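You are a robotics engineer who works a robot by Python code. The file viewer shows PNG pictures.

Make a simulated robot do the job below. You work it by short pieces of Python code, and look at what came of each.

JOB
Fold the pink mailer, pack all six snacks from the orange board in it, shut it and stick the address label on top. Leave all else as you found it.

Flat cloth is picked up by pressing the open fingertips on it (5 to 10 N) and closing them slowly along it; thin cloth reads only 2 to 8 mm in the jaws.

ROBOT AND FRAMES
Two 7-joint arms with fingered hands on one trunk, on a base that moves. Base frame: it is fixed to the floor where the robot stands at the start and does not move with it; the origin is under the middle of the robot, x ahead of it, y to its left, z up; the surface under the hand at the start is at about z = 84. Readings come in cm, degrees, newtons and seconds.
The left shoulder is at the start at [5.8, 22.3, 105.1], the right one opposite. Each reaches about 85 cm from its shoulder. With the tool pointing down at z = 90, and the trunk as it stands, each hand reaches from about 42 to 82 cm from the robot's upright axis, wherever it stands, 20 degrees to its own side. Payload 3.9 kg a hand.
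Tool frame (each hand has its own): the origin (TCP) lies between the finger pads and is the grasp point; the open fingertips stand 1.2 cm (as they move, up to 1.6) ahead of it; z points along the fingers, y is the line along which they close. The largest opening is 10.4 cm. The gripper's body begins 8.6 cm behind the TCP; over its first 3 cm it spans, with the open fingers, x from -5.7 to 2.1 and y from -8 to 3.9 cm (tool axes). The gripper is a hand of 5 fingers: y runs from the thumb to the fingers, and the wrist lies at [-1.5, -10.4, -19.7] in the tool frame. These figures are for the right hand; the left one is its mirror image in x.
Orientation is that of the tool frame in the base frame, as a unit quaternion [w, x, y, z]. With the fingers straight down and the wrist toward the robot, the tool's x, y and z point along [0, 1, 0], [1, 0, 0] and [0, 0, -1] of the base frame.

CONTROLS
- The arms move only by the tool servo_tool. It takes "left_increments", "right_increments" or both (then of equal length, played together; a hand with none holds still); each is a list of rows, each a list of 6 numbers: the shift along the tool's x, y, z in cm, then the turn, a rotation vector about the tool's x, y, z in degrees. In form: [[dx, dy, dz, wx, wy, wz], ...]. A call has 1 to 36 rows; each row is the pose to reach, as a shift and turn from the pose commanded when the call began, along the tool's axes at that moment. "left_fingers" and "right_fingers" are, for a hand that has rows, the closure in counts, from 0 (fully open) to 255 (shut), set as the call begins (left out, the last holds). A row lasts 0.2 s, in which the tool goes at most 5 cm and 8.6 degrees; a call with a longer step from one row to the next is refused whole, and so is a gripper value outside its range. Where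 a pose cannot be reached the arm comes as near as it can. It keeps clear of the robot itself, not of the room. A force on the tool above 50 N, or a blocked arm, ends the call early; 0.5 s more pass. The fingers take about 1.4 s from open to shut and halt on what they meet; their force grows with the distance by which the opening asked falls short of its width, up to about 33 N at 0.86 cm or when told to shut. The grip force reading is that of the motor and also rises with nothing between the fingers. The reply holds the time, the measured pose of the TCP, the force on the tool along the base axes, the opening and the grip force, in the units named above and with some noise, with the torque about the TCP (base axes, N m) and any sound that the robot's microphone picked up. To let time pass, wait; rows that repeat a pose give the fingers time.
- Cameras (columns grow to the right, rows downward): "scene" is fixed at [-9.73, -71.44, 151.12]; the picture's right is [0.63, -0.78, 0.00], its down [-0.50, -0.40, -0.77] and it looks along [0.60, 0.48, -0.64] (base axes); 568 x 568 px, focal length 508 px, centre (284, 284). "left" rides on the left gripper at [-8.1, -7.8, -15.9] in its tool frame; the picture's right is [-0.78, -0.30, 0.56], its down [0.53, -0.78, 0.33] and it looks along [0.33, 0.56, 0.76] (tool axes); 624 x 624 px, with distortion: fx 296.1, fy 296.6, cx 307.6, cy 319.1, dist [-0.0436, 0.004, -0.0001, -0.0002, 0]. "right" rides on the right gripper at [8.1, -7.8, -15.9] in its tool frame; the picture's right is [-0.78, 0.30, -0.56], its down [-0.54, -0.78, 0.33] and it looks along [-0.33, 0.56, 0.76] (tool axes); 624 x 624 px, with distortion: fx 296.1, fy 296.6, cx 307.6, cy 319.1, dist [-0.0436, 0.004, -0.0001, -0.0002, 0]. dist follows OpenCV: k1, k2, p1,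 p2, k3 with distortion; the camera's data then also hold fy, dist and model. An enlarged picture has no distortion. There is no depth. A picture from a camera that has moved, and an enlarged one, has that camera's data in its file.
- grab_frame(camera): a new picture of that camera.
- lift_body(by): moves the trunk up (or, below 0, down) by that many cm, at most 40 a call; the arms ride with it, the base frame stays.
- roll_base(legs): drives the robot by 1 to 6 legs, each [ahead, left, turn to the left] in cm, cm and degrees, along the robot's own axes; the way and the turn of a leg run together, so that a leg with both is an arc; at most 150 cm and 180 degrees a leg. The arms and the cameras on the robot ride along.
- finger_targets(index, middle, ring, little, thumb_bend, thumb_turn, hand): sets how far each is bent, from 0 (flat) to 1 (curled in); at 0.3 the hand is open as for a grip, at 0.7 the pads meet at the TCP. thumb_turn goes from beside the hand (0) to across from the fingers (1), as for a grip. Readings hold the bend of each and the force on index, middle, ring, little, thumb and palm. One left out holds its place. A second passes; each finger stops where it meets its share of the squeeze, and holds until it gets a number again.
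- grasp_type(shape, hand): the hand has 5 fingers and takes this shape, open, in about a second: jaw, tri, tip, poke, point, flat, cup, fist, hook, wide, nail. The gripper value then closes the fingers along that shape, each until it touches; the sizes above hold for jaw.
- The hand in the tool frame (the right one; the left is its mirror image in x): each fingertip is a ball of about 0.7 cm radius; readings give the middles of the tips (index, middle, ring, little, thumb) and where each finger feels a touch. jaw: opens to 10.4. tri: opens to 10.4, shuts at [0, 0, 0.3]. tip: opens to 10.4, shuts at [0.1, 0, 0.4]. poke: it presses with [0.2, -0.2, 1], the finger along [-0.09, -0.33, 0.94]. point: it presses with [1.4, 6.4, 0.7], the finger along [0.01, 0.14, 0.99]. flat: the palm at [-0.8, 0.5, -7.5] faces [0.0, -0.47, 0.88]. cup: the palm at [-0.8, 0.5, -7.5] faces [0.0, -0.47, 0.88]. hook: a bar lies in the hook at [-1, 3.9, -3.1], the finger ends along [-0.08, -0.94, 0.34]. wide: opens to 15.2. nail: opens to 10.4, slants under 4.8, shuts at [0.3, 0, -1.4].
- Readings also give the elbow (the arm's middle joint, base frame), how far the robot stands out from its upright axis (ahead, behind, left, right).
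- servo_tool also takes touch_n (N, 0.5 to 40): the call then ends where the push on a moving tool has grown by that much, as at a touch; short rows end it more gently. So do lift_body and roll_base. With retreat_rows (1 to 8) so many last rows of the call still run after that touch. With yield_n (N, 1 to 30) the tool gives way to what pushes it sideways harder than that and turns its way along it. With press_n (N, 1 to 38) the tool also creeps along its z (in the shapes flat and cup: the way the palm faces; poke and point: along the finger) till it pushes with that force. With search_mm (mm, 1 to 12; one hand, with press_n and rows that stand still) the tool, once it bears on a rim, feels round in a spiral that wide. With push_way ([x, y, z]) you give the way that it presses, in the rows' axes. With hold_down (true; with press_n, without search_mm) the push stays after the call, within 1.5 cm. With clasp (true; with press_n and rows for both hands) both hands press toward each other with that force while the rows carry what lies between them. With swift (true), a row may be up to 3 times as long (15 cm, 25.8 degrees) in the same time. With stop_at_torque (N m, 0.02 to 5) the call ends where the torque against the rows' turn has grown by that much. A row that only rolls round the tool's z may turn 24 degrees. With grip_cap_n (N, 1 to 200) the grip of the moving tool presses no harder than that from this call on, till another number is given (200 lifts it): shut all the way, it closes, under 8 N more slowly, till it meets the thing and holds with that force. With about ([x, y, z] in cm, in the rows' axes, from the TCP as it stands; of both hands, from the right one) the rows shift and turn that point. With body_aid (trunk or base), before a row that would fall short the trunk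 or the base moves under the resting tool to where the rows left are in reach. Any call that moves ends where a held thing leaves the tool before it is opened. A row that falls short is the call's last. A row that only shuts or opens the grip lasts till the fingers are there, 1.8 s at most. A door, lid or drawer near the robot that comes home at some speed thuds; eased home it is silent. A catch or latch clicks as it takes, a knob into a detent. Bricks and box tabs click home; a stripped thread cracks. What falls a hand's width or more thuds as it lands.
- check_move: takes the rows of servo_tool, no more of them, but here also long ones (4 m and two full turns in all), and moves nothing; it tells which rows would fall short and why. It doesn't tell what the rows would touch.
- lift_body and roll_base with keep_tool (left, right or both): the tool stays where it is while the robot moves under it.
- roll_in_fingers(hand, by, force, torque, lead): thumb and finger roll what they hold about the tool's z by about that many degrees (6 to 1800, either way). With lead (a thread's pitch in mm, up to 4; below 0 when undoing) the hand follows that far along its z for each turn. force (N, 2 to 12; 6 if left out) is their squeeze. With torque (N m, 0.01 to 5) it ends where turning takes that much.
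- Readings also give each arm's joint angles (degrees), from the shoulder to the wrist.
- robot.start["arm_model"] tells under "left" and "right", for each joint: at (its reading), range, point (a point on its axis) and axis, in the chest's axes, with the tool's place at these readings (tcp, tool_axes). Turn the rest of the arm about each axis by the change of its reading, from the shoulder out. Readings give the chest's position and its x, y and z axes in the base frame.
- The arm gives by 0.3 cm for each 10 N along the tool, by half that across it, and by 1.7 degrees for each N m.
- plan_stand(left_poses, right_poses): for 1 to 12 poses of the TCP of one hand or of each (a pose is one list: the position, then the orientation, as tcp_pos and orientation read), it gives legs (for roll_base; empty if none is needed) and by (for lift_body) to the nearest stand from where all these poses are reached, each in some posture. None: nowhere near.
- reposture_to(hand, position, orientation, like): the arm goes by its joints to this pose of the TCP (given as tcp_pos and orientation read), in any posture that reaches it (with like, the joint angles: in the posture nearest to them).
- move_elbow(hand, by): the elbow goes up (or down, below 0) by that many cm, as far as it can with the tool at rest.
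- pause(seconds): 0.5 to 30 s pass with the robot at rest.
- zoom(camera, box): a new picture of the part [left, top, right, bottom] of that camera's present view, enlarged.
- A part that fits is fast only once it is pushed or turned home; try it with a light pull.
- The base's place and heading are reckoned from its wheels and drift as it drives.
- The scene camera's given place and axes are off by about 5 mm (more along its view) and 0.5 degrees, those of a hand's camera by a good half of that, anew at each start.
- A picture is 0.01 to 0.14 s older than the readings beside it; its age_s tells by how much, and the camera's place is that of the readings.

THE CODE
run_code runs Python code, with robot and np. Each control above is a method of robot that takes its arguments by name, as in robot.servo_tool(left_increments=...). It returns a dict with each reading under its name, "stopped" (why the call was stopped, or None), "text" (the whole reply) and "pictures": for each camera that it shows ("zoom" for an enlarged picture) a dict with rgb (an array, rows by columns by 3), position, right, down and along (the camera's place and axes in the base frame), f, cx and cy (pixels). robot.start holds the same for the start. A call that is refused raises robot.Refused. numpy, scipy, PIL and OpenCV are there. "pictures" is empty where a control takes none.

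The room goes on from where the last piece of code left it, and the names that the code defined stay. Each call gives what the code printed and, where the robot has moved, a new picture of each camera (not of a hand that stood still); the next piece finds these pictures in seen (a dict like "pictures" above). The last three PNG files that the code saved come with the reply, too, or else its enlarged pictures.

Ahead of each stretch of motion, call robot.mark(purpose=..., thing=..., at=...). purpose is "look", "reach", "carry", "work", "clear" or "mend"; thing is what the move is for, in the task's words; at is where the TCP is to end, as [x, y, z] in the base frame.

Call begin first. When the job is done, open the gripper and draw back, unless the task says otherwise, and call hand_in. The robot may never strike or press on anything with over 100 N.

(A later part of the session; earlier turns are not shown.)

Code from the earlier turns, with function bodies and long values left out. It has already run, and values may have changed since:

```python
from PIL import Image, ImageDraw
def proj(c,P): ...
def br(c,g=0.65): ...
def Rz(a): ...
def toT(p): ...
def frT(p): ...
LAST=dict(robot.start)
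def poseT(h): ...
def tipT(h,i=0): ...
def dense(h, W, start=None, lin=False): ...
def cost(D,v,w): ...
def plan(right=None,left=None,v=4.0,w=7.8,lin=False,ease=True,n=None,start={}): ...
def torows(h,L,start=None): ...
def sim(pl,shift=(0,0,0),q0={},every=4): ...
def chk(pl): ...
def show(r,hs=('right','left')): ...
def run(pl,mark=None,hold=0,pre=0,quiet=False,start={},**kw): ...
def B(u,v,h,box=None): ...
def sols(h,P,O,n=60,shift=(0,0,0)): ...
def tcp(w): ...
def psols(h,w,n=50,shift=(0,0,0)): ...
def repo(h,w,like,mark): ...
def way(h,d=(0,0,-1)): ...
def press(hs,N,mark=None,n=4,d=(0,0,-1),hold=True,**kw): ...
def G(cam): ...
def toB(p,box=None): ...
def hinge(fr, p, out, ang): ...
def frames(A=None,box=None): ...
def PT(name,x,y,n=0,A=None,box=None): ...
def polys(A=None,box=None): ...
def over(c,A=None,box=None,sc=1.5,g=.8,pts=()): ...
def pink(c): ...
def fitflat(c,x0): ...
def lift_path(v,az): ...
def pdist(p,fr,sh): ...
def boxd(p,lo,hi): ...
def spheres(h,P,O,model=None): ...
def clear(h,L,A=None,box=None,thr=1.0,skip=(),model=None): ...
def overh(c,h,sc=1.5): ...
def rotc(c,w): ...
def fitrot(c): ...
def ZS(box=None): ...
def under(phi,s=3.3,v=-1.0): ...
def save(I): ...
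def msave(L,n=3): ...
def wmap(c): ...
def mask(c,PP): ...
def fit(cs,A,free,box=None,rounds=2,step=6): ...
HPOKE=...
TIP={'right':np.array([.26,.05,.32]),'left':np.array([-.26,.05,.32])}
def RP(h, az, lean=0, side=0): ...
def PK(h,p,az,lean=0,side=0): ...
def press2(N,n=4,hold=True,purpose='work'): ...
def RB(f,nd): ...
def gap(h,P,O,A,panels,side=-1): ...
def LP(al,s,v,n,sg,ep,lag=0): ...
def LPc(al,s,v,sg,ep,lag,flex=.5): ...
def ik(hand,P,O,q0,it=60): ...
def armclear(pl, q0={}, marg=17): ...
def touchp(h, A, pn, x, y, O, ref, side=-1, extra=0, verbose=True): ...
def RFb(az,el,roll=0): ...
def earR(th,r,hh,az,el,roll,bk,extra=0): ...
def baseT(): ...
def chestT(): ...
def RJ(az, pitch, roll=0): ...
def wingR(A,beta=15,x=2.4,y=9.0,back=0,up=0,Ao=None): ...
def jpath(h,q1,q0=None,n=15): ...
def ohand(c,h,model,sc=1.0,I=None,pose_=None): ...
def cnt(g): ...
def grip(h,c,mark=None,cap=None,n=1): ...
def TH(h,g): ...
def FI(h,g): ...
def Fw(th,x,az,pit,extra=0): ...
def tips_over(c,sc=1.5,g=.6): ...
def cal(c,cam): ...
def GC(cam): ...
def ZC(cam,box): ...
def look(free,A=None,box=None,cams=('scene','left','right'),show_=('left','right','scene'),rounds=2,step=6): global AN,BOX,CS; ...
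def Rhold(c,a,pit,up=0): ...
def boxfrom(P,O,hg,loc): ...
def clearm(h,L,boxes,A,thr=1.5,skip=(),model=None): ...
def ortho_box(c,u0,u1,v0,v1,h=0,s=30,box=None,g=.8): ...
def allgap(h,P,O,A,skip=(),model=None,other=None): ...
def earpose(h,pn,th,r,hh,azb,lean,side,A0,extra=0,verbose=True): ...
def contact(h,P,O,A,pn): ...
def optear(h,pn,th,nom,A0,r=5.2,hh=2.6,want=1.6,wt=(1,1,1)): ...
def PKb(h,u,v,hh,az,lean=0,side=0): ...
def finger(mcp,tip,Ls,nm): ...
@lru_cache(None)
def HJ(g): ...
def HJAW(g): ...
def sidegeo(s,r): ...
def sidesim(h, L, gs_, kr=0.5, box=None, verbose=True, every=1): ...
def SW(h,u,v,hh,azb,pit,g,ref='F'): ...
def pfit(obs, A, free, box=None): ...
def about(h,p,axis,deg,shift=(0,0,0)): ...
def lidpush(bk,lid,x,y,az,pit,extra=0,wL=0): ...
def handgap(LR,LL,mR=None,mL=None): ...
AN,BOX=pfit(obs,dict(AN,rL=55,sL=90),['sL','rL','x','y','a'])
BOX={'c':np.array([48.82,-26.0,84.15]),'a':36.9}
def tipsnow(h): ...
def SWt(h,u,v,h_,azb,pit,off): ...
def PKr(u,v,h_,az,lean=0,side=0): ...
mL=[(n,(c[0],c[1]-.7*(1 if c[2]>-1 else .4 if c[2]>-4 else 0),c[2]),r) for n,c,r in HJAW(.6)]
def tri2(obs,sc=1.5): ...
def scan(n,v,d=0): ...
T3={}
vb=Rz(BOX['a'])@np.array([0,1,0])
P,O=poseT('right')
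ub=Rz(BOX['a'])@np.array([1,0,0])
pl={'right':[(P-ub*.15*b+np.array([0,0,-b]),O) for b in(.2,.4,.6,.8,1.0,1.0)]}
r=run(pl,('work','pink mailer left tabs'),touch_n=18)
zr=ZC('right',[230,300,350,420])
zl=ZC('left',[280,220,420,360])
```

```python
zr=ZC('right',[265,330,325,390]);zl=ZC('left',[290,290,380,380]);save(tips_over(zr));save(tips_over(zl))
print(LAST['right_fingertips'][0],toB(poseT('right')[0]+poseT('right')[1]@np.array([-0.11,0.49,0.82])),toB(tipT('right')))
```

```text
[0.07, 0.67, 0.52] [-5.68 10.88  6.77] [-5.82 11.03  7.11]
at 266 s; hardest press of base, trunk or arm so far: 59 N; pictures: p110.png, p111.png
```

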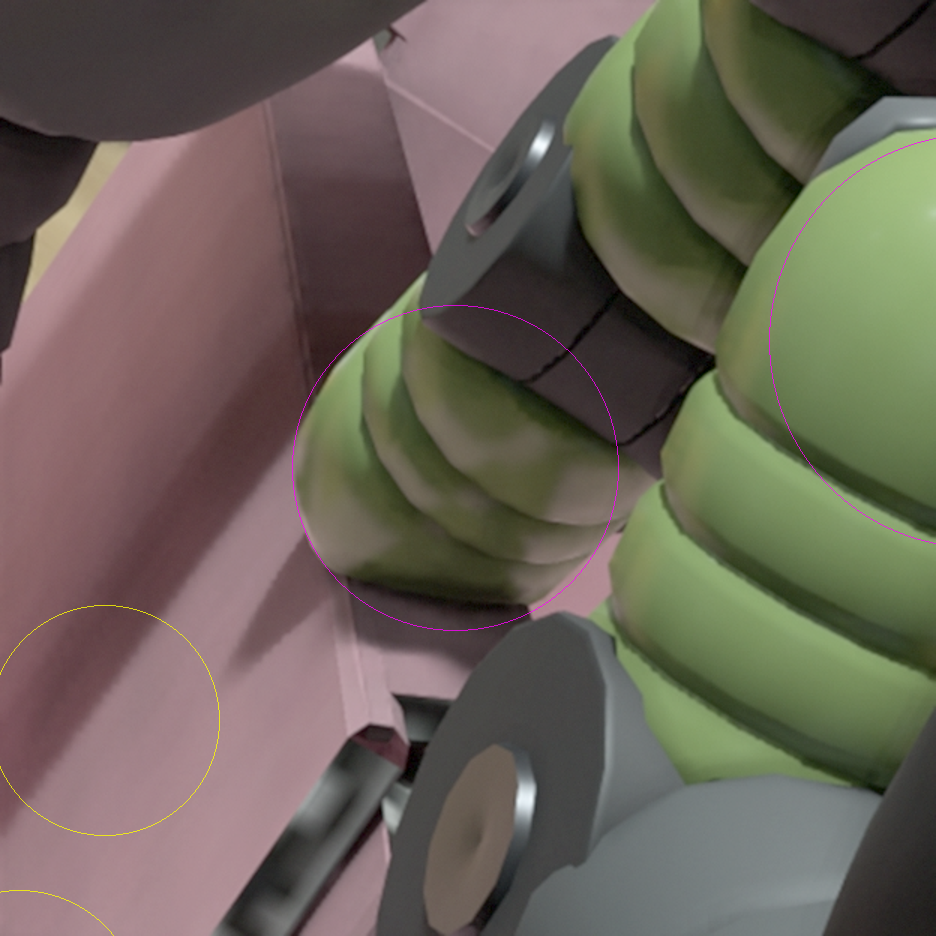

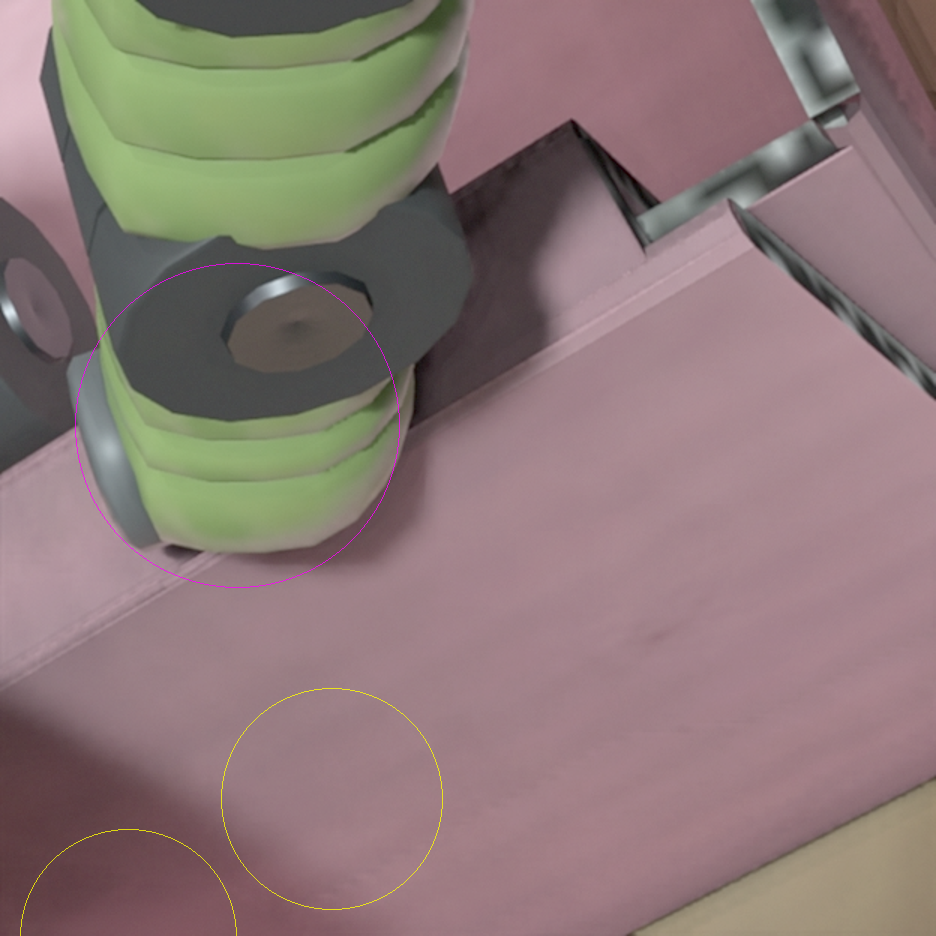

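```python
AN['F']=84
def cmdpose(h):
    # commanded pose, from the fingertips that check_move reports for a zero row
    r=robot.check_move(**{h+'_increments':[[0]*6]});k=[k for k in r if 'fingertips' in k and h in k][0]
    P,O=poseT(h);d=np.mean([toT(p)-(P+O@np.array(t)) for p,t in zip(r[k],LAST[h+'_fingertips'])],0);return P+d,O
Pc,Oc=cmdpose('right');print('commanded - measured',Pc-poseT('right')[0])
W=[PKr(-6.0,11,8.3,4,29),PKr(-8.8,10,8.2,4,29),PKr(-9.6,8.6,5.8,4,29),PKr(-9.0,8.5,5.2,4,29)]
pl=plan(right=W,v=2,start={'right':(Pc,Oc)});clear('right',pl['right'],AN,thr=.8);handgap(pl['right'],[poseT('left')],HPOKE,mL);armclear(pl)
print([toB(p+o@TIP['right']).round(1) for p,o in pl['right']])
```

```text
commanded - measured [ 0.31  0.16 -1.19]
right clear<0.8: {'tip/sL': (-0.7, 0), 'tip/eFL': (-0.4, 0), 'tip/rL': (-0.2, 0), 'tip/F': (0.5, 6), 'dip/sL': (0.7, 0), 'dip/rL': (0.8, 0)}
hand-hand gap (1.4, 'tip', 'tmeta', 1)
right arm gap (10.6, 'grey', 6, np.float64(1.0)) elbow z [95, 95, 95, 95, 95, 95, 95] q [ 13.  15.  -6.  80.  99. -46. -81.] err 0.0
[array([-6. , 11.1,  6.6]), array([-6. , 11. ,  8.3]), array([-7.7, 10.6,  8.3]), array([-9. ,  9.7,  8. ]), array([-9.5,  8.8,  6.7]), array([-9.5,  8.6,  5.6]), array([-9. ,  8.5,  5.2])]
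at 266 s; hardest press of base, trunk or arm so far: 59 N; pictures: scene
```

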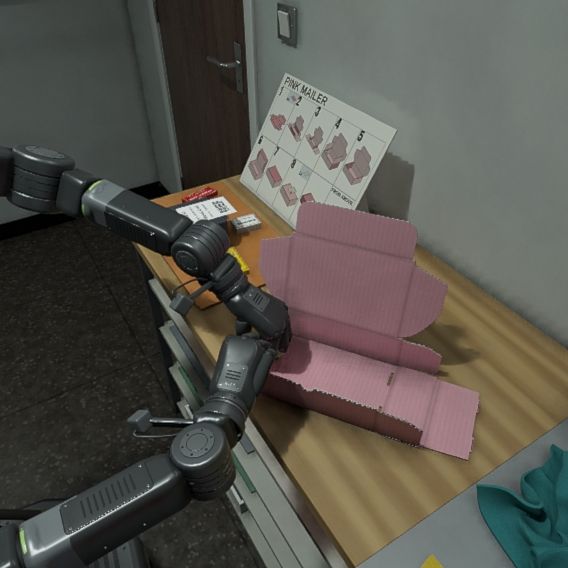

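```python
import inspect
import dis,types
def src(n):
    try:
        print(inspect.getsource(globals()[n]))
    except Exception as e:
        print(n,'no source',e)
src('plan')
print(pl if not isinstance(pl,dict) else {k:(np.round(v,2) if k!='x' and hasattr(v,'__len__') and not isinstance(v,(dict,tuple)) else type(v)) for k,v in pl.items() if 'incre' in k})
print(type(pl), pl.keys() if isinstance(pl,dict) else '')
print(LAST['text'])
for c in ['scene','left','right']:
    p=GC(c); save(br(p))
```

```text
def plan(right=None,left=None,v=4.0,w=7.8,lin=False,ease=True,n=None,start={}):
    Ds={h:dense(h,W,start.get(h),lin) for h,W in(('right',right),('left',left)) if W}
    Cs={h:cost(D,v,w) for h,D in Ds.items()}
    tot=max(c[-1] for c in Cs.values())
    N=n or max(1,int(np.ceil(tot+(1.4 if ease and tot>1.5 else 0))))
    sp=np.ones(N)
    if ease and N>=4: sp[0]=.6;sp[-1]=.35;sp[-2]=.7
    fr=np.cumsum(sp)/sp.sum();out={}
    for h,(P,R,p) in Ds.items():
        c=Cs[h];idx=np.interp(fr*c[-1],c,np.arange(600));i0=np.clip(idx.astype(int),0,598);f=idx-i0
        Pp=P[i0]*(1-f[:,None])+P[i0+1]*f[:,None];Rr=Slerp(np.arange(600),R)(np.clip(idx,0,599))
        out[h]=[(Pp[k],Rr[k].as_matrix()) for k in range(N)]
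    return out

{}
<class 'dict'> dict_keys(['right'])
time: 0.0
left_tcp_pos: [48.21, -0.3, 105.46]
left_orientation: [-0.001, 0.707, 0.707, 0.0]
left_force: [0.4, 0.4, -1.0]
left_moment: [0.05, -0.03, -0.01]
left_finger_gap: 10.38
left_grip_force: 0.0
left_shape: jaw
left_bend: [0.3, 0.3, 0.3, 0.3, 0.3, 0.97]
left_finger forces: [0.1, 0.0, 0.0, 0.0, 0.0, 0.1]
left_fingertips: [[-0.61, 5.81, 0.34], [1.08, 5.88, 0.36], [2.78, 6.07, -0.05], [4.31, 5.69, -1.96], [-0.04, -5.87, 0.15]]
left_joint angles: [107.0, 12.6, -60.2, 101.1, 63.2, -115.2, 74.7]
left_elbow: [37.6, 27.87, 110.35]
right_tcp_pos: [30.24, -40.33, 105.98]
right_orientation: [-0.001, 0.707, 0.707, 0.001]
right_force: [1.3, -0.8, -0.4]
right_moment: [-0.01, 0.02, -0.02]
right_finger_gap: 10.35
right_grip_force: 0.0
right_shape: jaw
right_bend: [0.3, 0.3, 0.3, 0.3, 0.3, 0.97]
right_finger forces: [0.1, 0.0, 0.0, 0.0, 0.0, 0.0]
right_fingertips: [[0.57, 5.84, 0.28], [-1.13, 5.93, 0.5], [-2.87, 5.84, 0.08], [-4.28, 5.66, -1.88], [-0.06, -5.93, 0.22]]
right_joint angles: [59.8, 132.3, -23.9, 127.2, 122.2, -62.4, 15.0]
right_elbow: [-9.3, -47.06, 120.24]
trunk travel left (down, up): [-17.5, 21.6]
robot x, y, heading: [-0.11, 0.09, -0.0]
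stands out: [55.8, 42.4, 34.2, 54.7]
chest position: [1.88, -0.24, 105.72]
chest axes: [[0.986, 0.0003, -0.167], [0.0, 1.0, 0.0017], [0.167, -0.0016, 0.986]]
at 266 s; hardest press of base, trunk or arm so far: 59 N; pictures: p112.png, p113.png, p114.png
```

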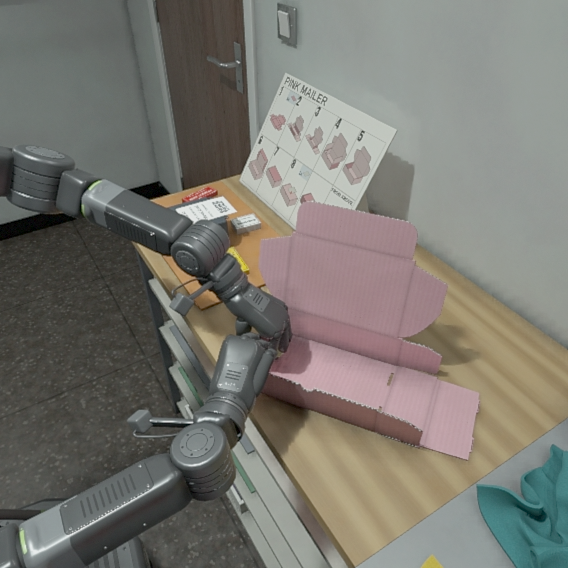

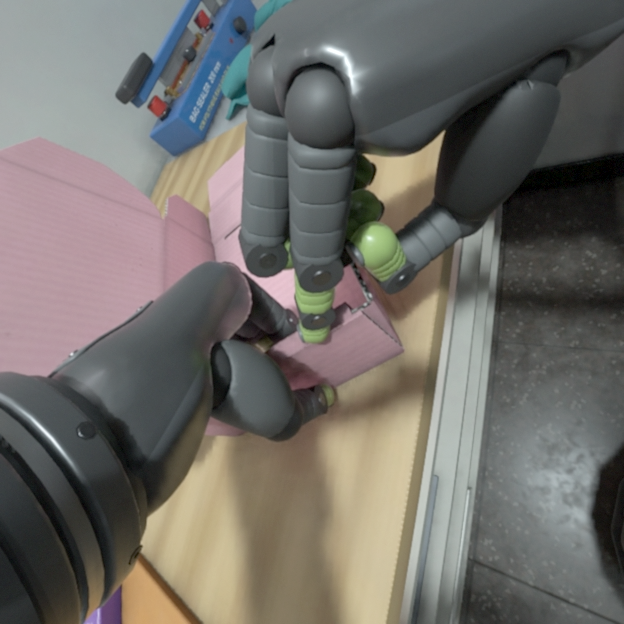

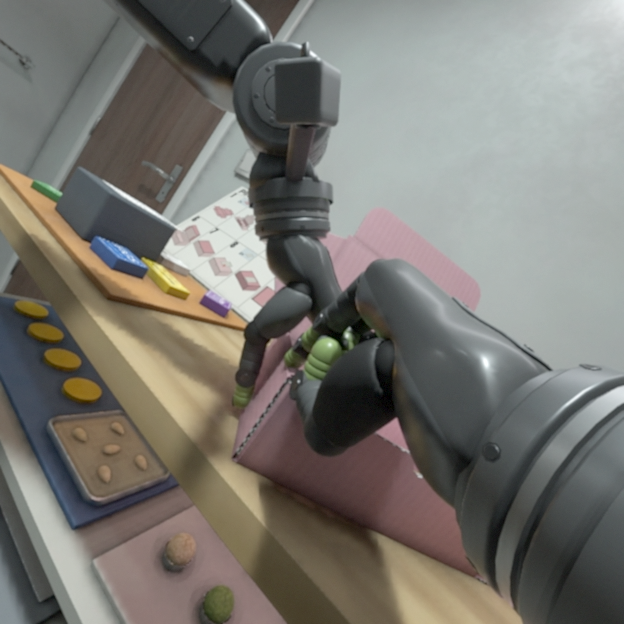

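```python
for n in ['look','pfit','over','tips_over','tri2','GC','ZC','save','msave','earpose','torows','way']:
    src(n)
print([(toB(P+O@TIP['right']).round(1)) for P,O in pl['right']])
print(Pc,poseT('right')[0],cmdpose('right')[0])
```

```text
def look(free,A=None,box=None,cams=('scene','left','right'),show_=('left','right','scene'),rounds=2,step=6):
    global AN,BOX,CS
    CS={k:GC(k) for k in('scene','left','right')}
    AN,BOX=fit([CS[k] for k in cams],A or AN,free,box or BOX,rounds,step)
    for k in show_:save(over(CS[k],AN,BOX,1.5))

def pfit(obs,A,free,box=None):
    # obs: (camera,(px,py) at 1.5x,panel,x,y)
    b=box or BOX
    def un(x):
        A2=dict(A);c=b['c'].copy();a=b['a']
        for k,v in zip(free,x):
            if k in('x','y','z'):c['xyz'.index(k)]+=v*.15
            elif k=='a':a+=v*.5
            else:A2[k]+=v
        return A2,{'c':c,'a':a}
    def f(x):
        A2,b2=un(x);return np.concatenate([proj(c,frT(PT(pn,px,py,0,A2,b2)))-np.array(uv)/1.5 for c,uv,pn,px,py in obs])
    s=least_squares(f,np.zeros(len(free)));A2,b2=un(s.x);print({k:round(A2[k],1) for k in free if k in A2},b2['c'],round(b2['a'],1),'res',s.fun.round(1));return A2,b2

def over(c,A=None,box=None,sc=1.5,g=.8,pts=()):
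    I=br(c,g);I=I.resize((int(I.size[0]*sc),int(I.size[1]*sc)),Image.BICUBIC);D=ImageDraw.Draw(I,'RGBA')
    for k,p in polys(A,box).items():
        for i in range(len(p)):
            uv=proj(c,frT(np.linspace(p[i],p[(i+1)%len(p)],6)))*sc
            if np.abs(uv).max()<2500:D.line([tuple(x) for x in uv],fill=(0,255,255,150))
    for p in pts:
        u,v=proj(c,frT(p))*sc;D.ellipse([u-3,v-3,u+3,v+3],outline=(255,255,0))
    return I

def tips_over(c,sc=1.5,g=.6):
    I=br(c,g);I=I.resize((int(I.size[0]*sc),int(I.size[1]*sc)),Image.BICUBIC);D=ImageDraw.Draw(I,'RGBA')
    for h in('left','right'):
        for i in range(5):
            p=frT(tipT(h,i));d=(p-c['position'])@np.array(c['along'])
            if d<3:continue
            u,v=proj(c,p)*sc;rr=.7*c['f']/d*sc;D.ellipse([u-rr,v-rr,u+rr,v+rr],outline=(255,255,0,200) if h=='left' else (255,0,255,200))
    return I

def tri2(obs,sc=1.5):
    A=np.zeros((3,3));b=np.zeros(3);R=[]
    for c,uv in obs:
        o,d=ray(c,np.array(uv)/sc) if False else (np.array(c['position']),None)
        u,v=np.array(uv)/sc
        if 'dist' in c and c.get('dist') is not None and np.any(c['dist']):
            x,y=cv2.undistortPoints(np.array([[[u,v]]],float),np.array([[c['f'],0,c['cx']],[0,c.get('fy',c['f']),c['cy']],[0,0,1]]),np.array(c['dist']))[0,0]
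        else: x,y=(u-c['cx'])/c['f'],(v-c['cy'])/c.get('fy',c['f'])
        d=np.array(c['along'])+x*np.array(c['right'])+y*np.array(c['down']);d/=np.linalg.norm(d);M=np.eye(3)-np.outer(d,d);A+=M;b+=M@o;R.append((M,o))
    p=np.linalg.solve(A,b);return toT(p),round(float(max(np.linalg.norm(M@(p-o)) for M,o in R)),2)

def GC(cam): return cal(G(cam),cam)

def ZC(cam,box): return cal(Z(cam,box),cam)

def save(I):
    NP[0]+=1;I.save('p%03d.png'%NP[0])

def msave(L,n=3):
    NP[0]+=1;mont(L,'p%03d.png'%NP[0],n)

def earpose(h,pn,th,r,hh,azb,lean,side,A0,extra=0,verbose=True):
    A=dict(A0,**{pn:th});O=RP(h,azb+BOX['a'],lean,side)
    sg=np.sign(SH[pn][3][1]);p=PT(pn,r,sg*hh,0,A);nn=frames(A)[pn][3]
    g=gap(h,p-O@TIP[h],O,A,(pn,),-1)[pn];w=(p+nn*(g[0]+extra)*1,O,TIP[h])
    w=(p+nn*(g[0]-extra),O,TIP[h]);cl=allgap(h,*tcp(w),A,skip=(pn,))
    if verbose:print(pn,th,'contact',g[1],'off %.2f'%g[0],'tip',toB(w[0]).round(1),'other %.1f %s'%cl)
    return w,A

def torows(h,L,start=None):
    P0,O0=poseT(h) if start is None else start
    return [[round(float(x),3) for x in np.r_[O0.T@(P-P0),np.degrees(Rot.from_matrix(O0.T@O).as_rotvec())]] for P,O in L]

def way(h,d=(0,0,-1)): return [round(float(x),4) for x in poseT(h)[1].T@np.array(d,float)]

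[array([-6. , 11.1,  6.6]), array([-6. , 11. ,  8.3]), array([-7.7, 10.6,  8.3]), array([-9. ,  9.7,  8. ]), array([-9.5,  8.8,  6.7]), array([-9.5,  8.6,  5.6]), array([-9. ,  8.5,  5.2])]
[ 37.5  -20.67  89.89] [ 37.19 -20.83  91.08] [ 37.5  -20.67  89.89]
at 266 s; hardest press of base, trunk or arm so far: 59 N; pictures: scene
```

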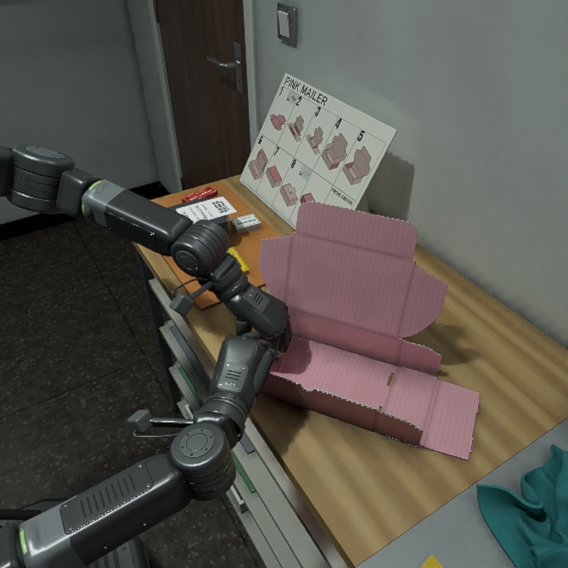

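```python
z1=ZC('left',[250,240,430,420]);save(br(z1))
z2=ZC('right',[200,300,380,480]);save(br(z2))
z3=ZC('scene',[230,290,350,410]);save(br(z3))
```

```text
at 266 s; hardest press of base, trunk or arm so far: 59 N; pictures: p115.png, p116.png, p117.png
```

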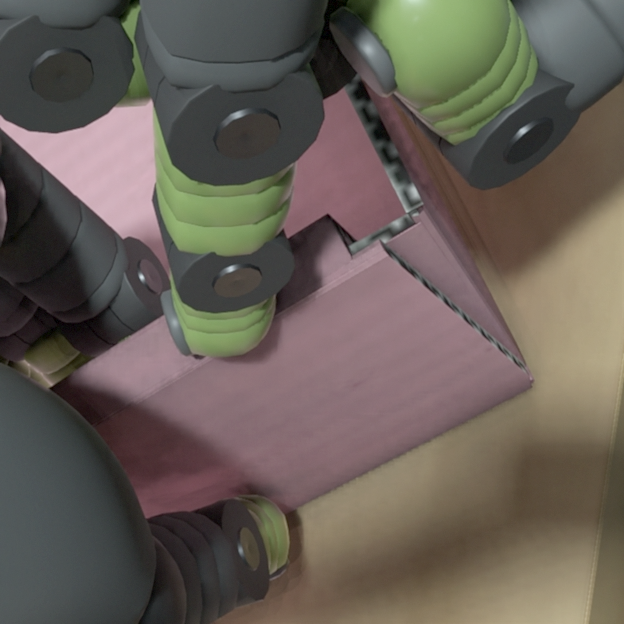

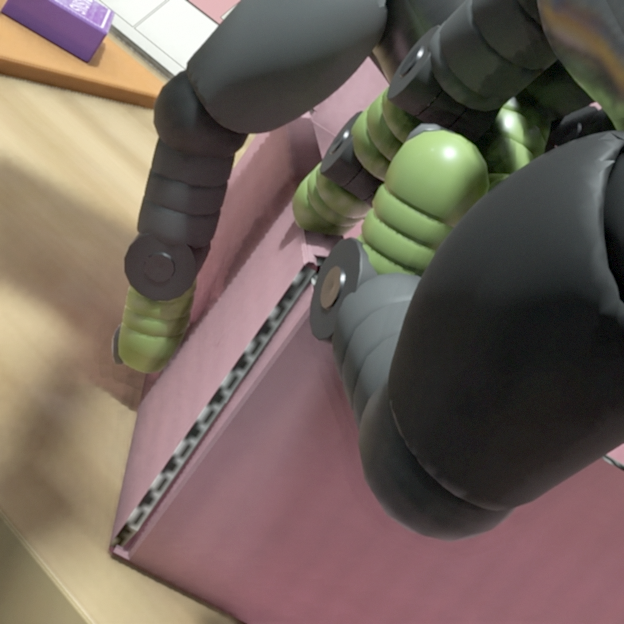

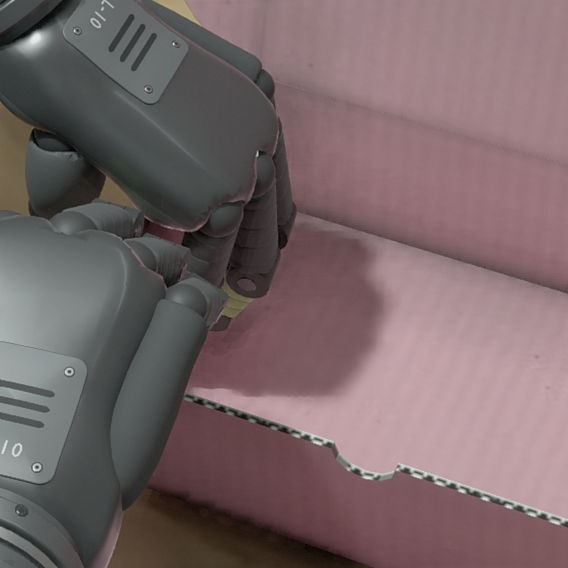

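```python
r=run(pl,('mend','pink mailer'),start={'right':(Pc,Oc)})
r=press(('left',),14,('work','pink mailer'))
print('left tips',[toB(tipT('left',i)).round(2) for i in range(5)],'right tip',toB(tipT('right')).round(2))
save(br(ZC('left',[250,240,450,440])))
```

```text
t 267.8 stopped: None []
right tcpT [ 36.47 -24.49  89.45] indexT [ 36.47 -24.06  89.19] F_T [-0.73 -0.04  0.1 ] ff [0.7, 0.0, 0.0, 0.0, 0.0, 0.1] gap 0.0 
   q [12.3, 16.0, -7.7, 81.9, 97.4, -45.1, -78.8] elbowT [ -9.04 -37.96  95.86]
  | left_touch: [[-0.68, -0.13, 0.47], [1.11, -0.23, 0.42], -, -, [0.01, -1.18, 0.14]]
  | right_touch: [[0.57, 0.37, 1.12], -, -, -, -]
  | right joints allow a turn about the tool's z of: [60.0, -150.0]
  | hardest press of base, trunk or arm so far: 59 N
  | stops so far: 2
t 268.8 stopped: None []
left tcpT [ 41.27 -18.82  85.61] indexT [ 40.88 -19.37  85.23] F_T [-1.16  1.82 14.1 ] ff [4.5, 6.5, 0.0, 0.1, 13.0, 0.0] gap 0.3 
   q [62.3, 8.3, -80.3, 58.8, 58.8, -43.2, 7.9] elbowT [ 19.39  14.88 111.59]
  | left_mean force: [-0.17, 1.34, 9.52]
  | left_touch: [[-0.57, -0.18, 0.3], [1.03, -0.25, 0.39], -, -, [-0.02, -1.18, 0.17]]
  | right_mean force: [0.33, -0.14, -0.03]
  | left joints allow a turn about the tool's z of: [40.0, -90.0]
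  | hardest press of base, trunk or arm so far: 59 N
  | stops so far: 2
left tips [array([-2.75,  9.98,  1.08]), array([-1.02, 10.12,  1.06]), array([0.56, 9.76, 1.48]), array([ 2.15, 10.09,  2.67]), array([-2.2 , 12.01,  1.26])] right tip [-9.25  8.55  5.06]
at 269 s; hardest press of base, trunk or arm so far: 59 N; pictures: scene, right, p118.png
```

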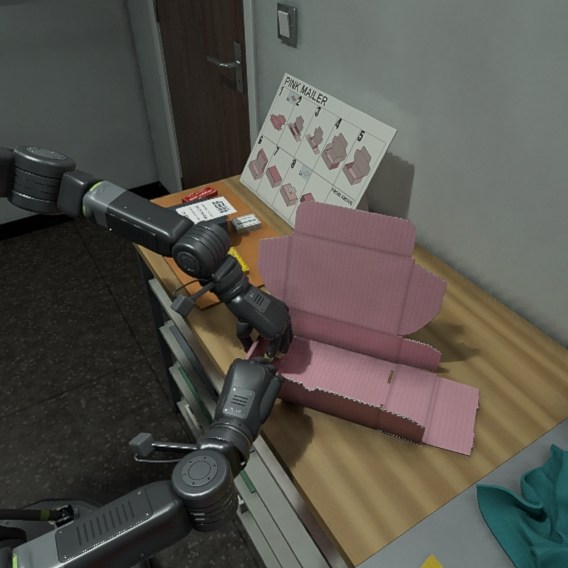

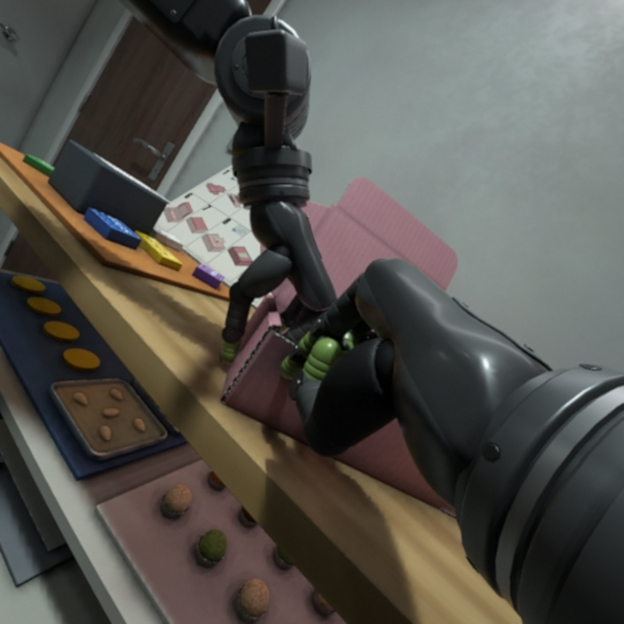

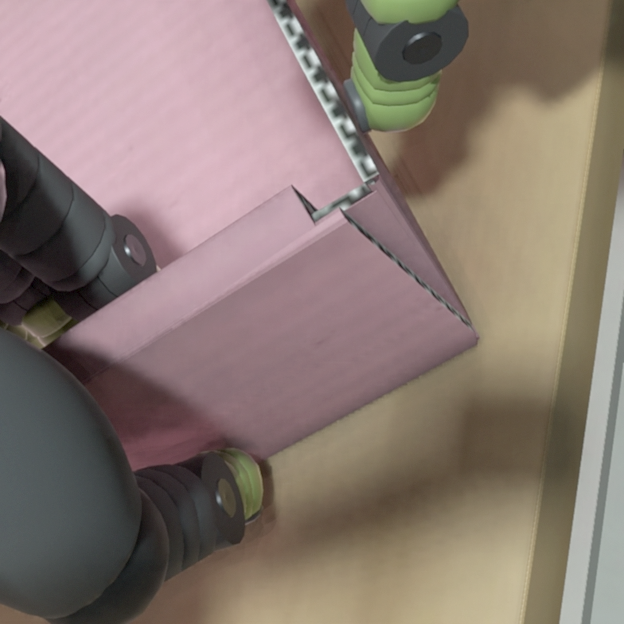

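```python
look(['x','y','a','F','Bk','lid'],show_=('left','right','scene'))
print(AN,BOX)
print('left tips',[toB(tipT('left',i)).round(2) for i in range(5)],'right tip',toB(tipT('right')).round(2))
```

```text
{'F': np.float64(78.8), 'Bk': np.float64(91.5), 'lid': np.float64(-16.5)} [ 48.84 -26.01  84.15] 35.5
{'F': np.float64(78.7930770712267), 'Bk': np.float64(91.50421058931826), 'lid': np.float64(-16.475212842028803), 'flap': 0, 'wL': 15, 'wR': np.float64(-2.5993485588239142), 'eFL': 90, 'eFR': np.float64(1.218093125513788), 'eBL': 90, 'eBR': np.float64(-4.355901890561775), 'sL': 90, 'sR': 0, 'rL': 180, 'rR': 0, 'tilt': 0} {'c': array([ 48.84, -26.01,  84.15]), 'a': np.float64(35.52382045653778)}
left tips [array([-2.62, 10.02,  1.08]), array([-0.88, 10.12,  1.06]), array([0.68, 9.71, 1.48]), array([2.28, 9.99, 2.67]), array([-2.02, 12.04,  1.26])] right tip [-9.16  8.79  5.06]
at 269 s; hardest press of base, trunk or arm so far: 59 N; pictures: p119.png, p120.png, p121.png
```

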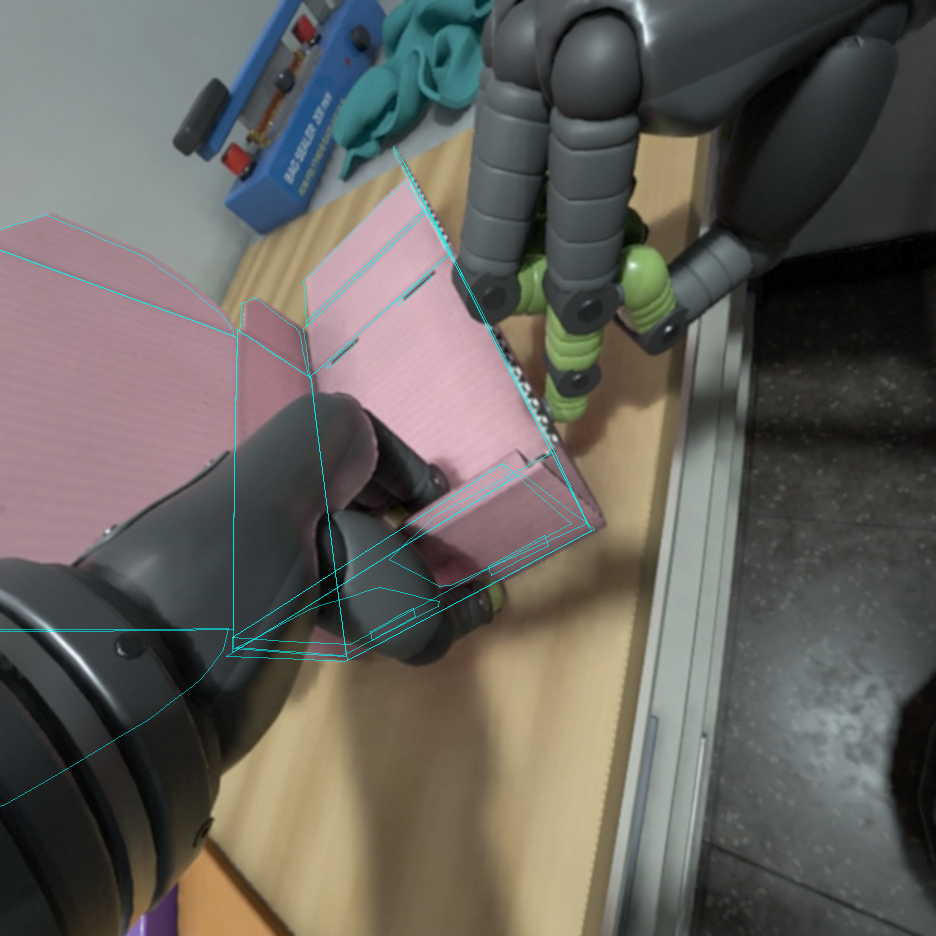

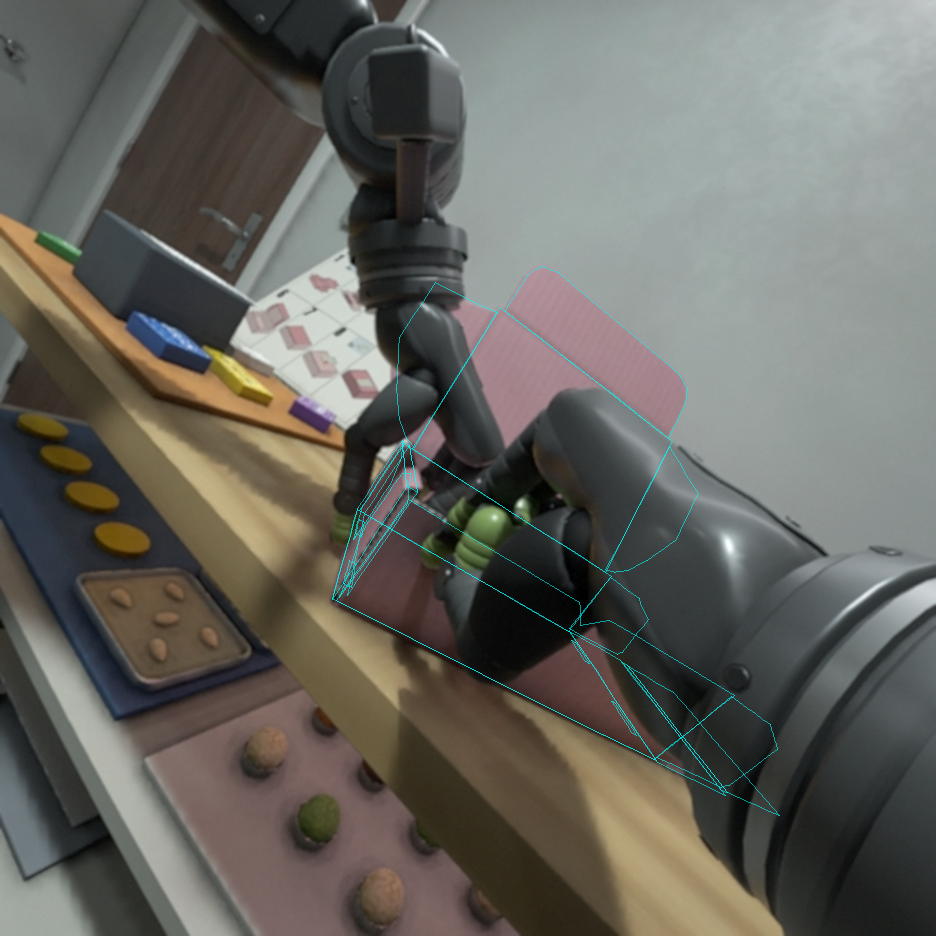

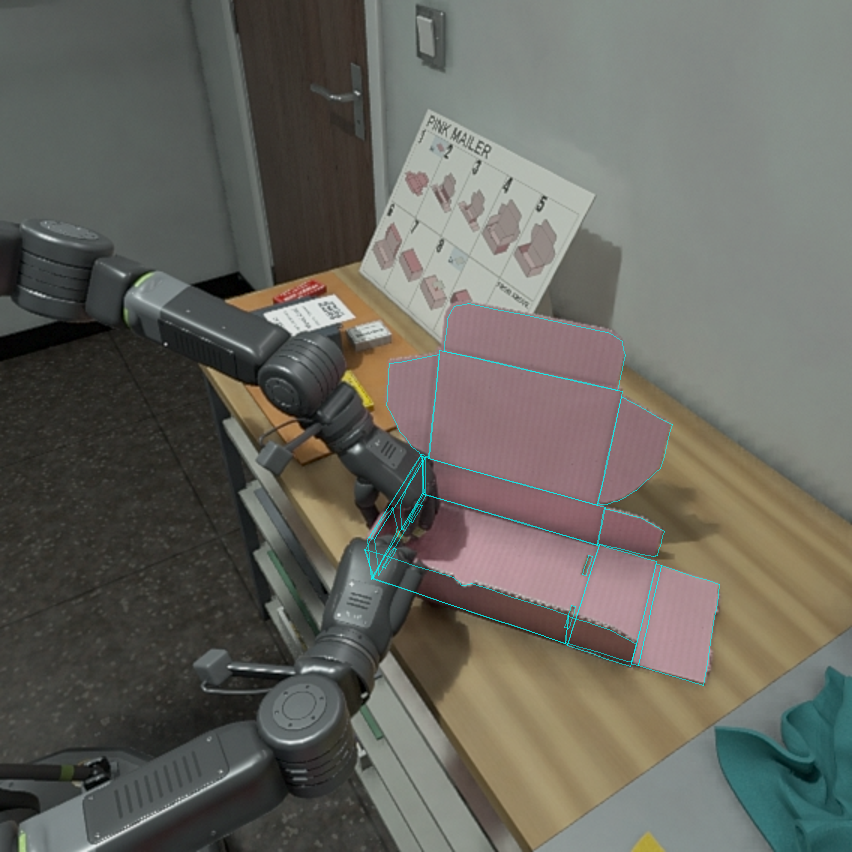

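```python
AN.update(F=84,Bk=89,lid=-12)
P,O=poseT('right');d=Rz(BOX['a'])@np.array([1.,0,0])
pl={'right':[(P+d*s,O) for s in (.5,1.0,1.35)]}
r=run(pl,('mend','pink mailer'),touch_n=9)
print('right tip',toB(tipT('right')).round(2),toT(r['left_force']))
save(br(ZC('left',[250,240,450,440])))
```

```text
t 270.0 stopped: None []
right tcpT [ 37.2  -23.68  89.69] indexT [ 36.75 -23.63  89.24] F_T [-3.86 -2.92  1.3 ] ff [5.8, 0.0, 0.0, 0.1, 0.0, 0.0] gap 0.0 
   q [14.1, 15.1, -8.6, 80.3, 96.6, -44.6, -78.5] elbowT [ -7.72 -37.68  95.84]
  | left_touch: [[-0.62, -0.26, 0.22], [0.95, -0.24, 0.34], -, -, [0.1, -1.32, 0.29]]
  | right_touch: [[0.63, -0.03, 0.94], -, -, -, -]
  | right joints allow a turn about the tool's z of: [50.0, -150.0]
  | hardest press of base, trunk or arm so far: 59 N
  | stops so far: 2
right tip [-8.46  8.96  5.09] [ 0.22  0.6  13.4 ]
at 270 s; hardest press of base, trunk or arm so far: 59 N; pictures: scene, right, p122.png
```

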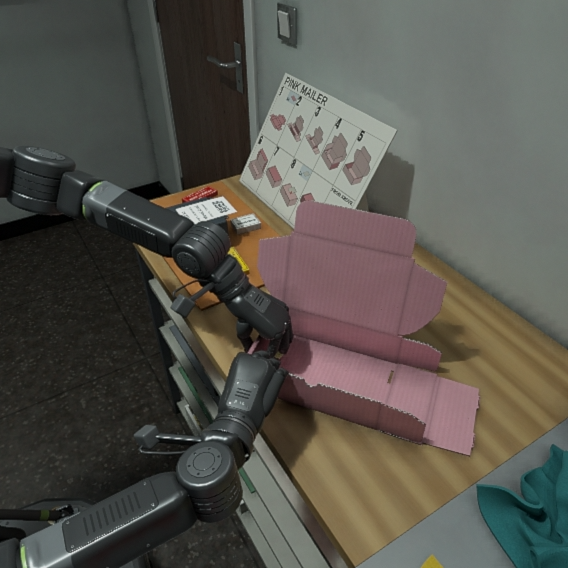

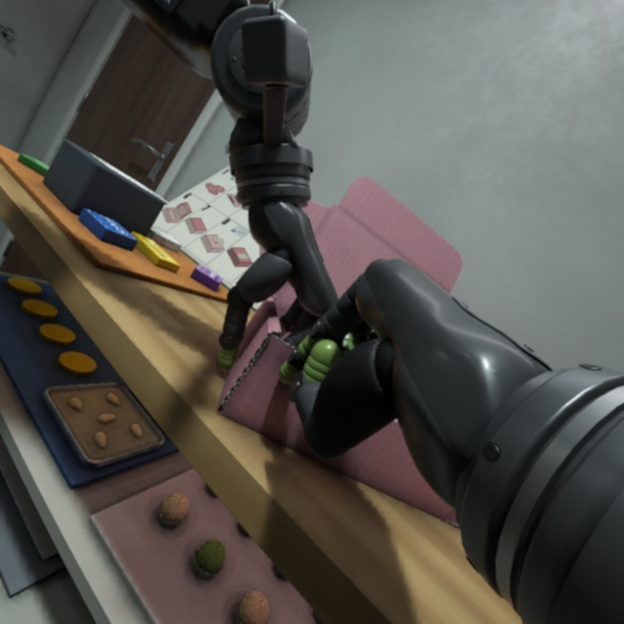

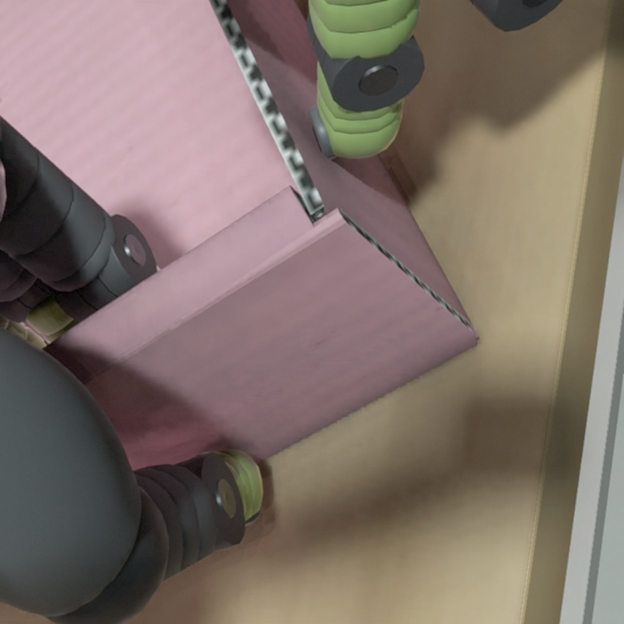

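```python
zl=ZC('left',[300,260,400,360]);save(br(zl))
zr=ZC('right',[230,290,320,380]);save(br(zr))
zs=ZC('scene',[230,310,320,400]);save(br(zs))
```

```text
at 270 s; hardest press of base, trunk or arm so far: 59 N; pictures: p123.png, p124.png, p125.png
```

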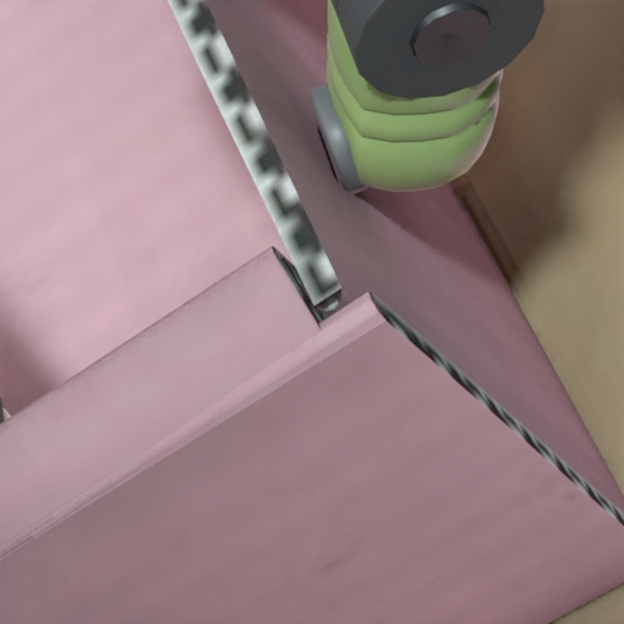

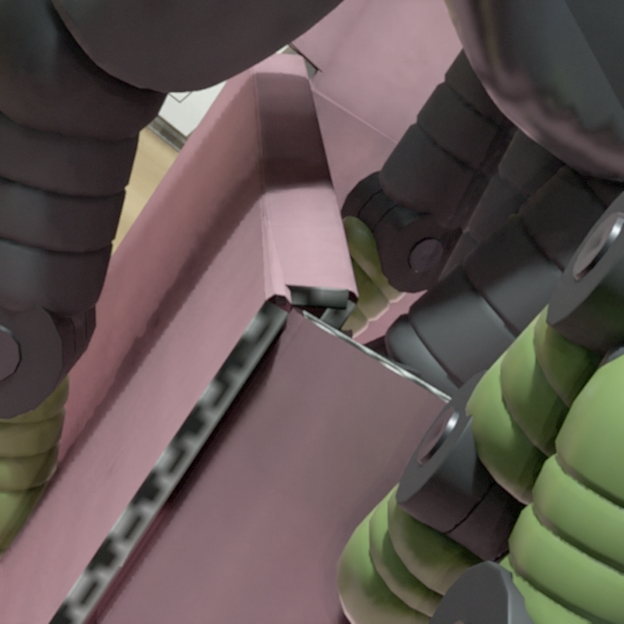

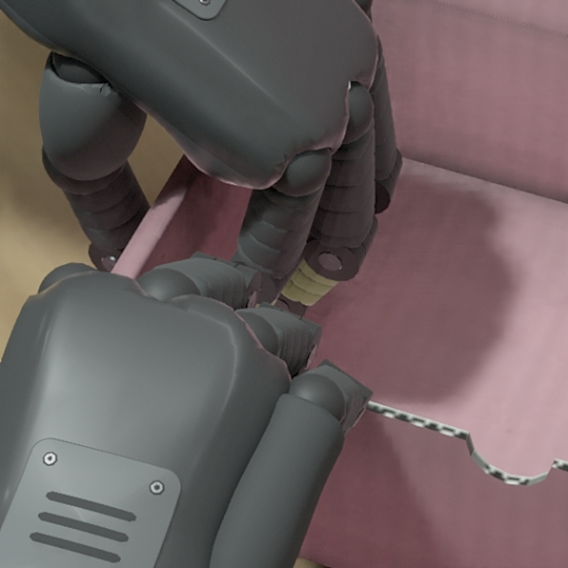

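```python
for nm,a,b in [('inner top',(272,247),(349,289)),('outer top',(320,323),(286,285)),('outer wall top outer',(376,312),(268,299))]:
    p,e=tri2([(zl,a),(zr,b)],1);print(nm,toB(p).round(2),e)
for cam,c in(('left',zl),('right',zr)):
    p=frT(tipT('right'));print(cam,proj(c,p),toB(toT(c['position'])).round(1))
print(toB(tipT('right')).round(2),LAST['right_fingertips'],TIP['right'])
I=br(zr);D=ImageDraw.Draw(I)
for h in (6,6.5,7):
    uv=proj(zr,frT(np.array([B(-7,v,h) for v in (9,12)])));D.line([tuple(x) for x in uv],fill=(0,255,255))
for v in (10.5,11,11.5):
    uv=proj(zr,frT(np.array([B(-7,v,h) for h in (4,8)])));D.line([tuple(x) for x in uv],fill=(255,255,0))
save(I)
```

```text
inner top [-7.57 10.65  6.9 ] 0.02
outer top [-7.57 11.19  6.61] 0.04
outer wall top outer [-7.94 11.3   6.5 ] 0.02
left [396.48 113.75] [-10.4  17.9  17.1]
right [399.19 569.74] [-26.   14.3  10.7]
[-8.46  8.96  5.09] [[0.31, -0.55, 0.09], [-0.86, -0.36, -4.69], [-2.59, -0.72, -5.49], [-3.74, -0.82, -6.2], [0.55, -0.44, -4.12]] [0.26 0.05 0.32]
at 270 s; hardest press of base, trunk or arm so far: 59 N; pictures: p126.png
```

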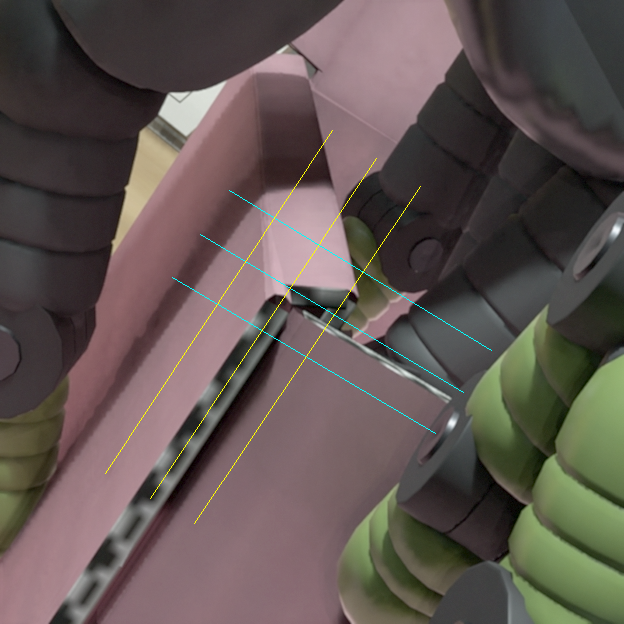

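```python
pin,_=tri2([(zl,(272,247)),(zr,(349,289))],1);pout,_=tri2([(zl,(320,323)),(zr,(286,285))],1)
AN.update(F=91)
look(['x','y','a','F','Bk','lid'],show_=('left',))
print(toB(pin).round(2),toB(pout).round(2))
print('left tips',[toB(tipT('left',i)).round(2) for i in range(5)],'right tip',toB(tipT('right')).round(2))
I=br(zr);D=ImageDraw.Draw(I)
for p in(pin,pout):
    uv=proj(zr,frT(np.array([p,p+Rz(BOX['a'])@np.array([13.7,0,0])])));D.line([tuple(x) for x in uv],fill=(0,255,255))
save(I)
print(cmdpose('right')[0]-poseT('right')[0])
```

```text
{'F': np.float64(85.8), 'Bk': np.float64(88.9), 'lid': np.float64(-13.4)} [ 48.67 -26.14  84.15] 35.8
[-7.3  10.69  6.9 ] [-7.31 11.23  6.61]
left tips [array([-2.36, 10.04,  1.07]), array([-0.68, 10.06,  1.03]), array([0.94, 9.73, 1.47]), array([ 2.54, 10.  ,  2.66]), array([-1.69, 12.15,  1.1 ])] right tip [-8.2   9.01  5.09]
[ 0.33 -0.01 -0.19]
at 270 s; hardest press of base, trunk or arm so far: 59 N; pictures: scene, p127.png, p128.png
```

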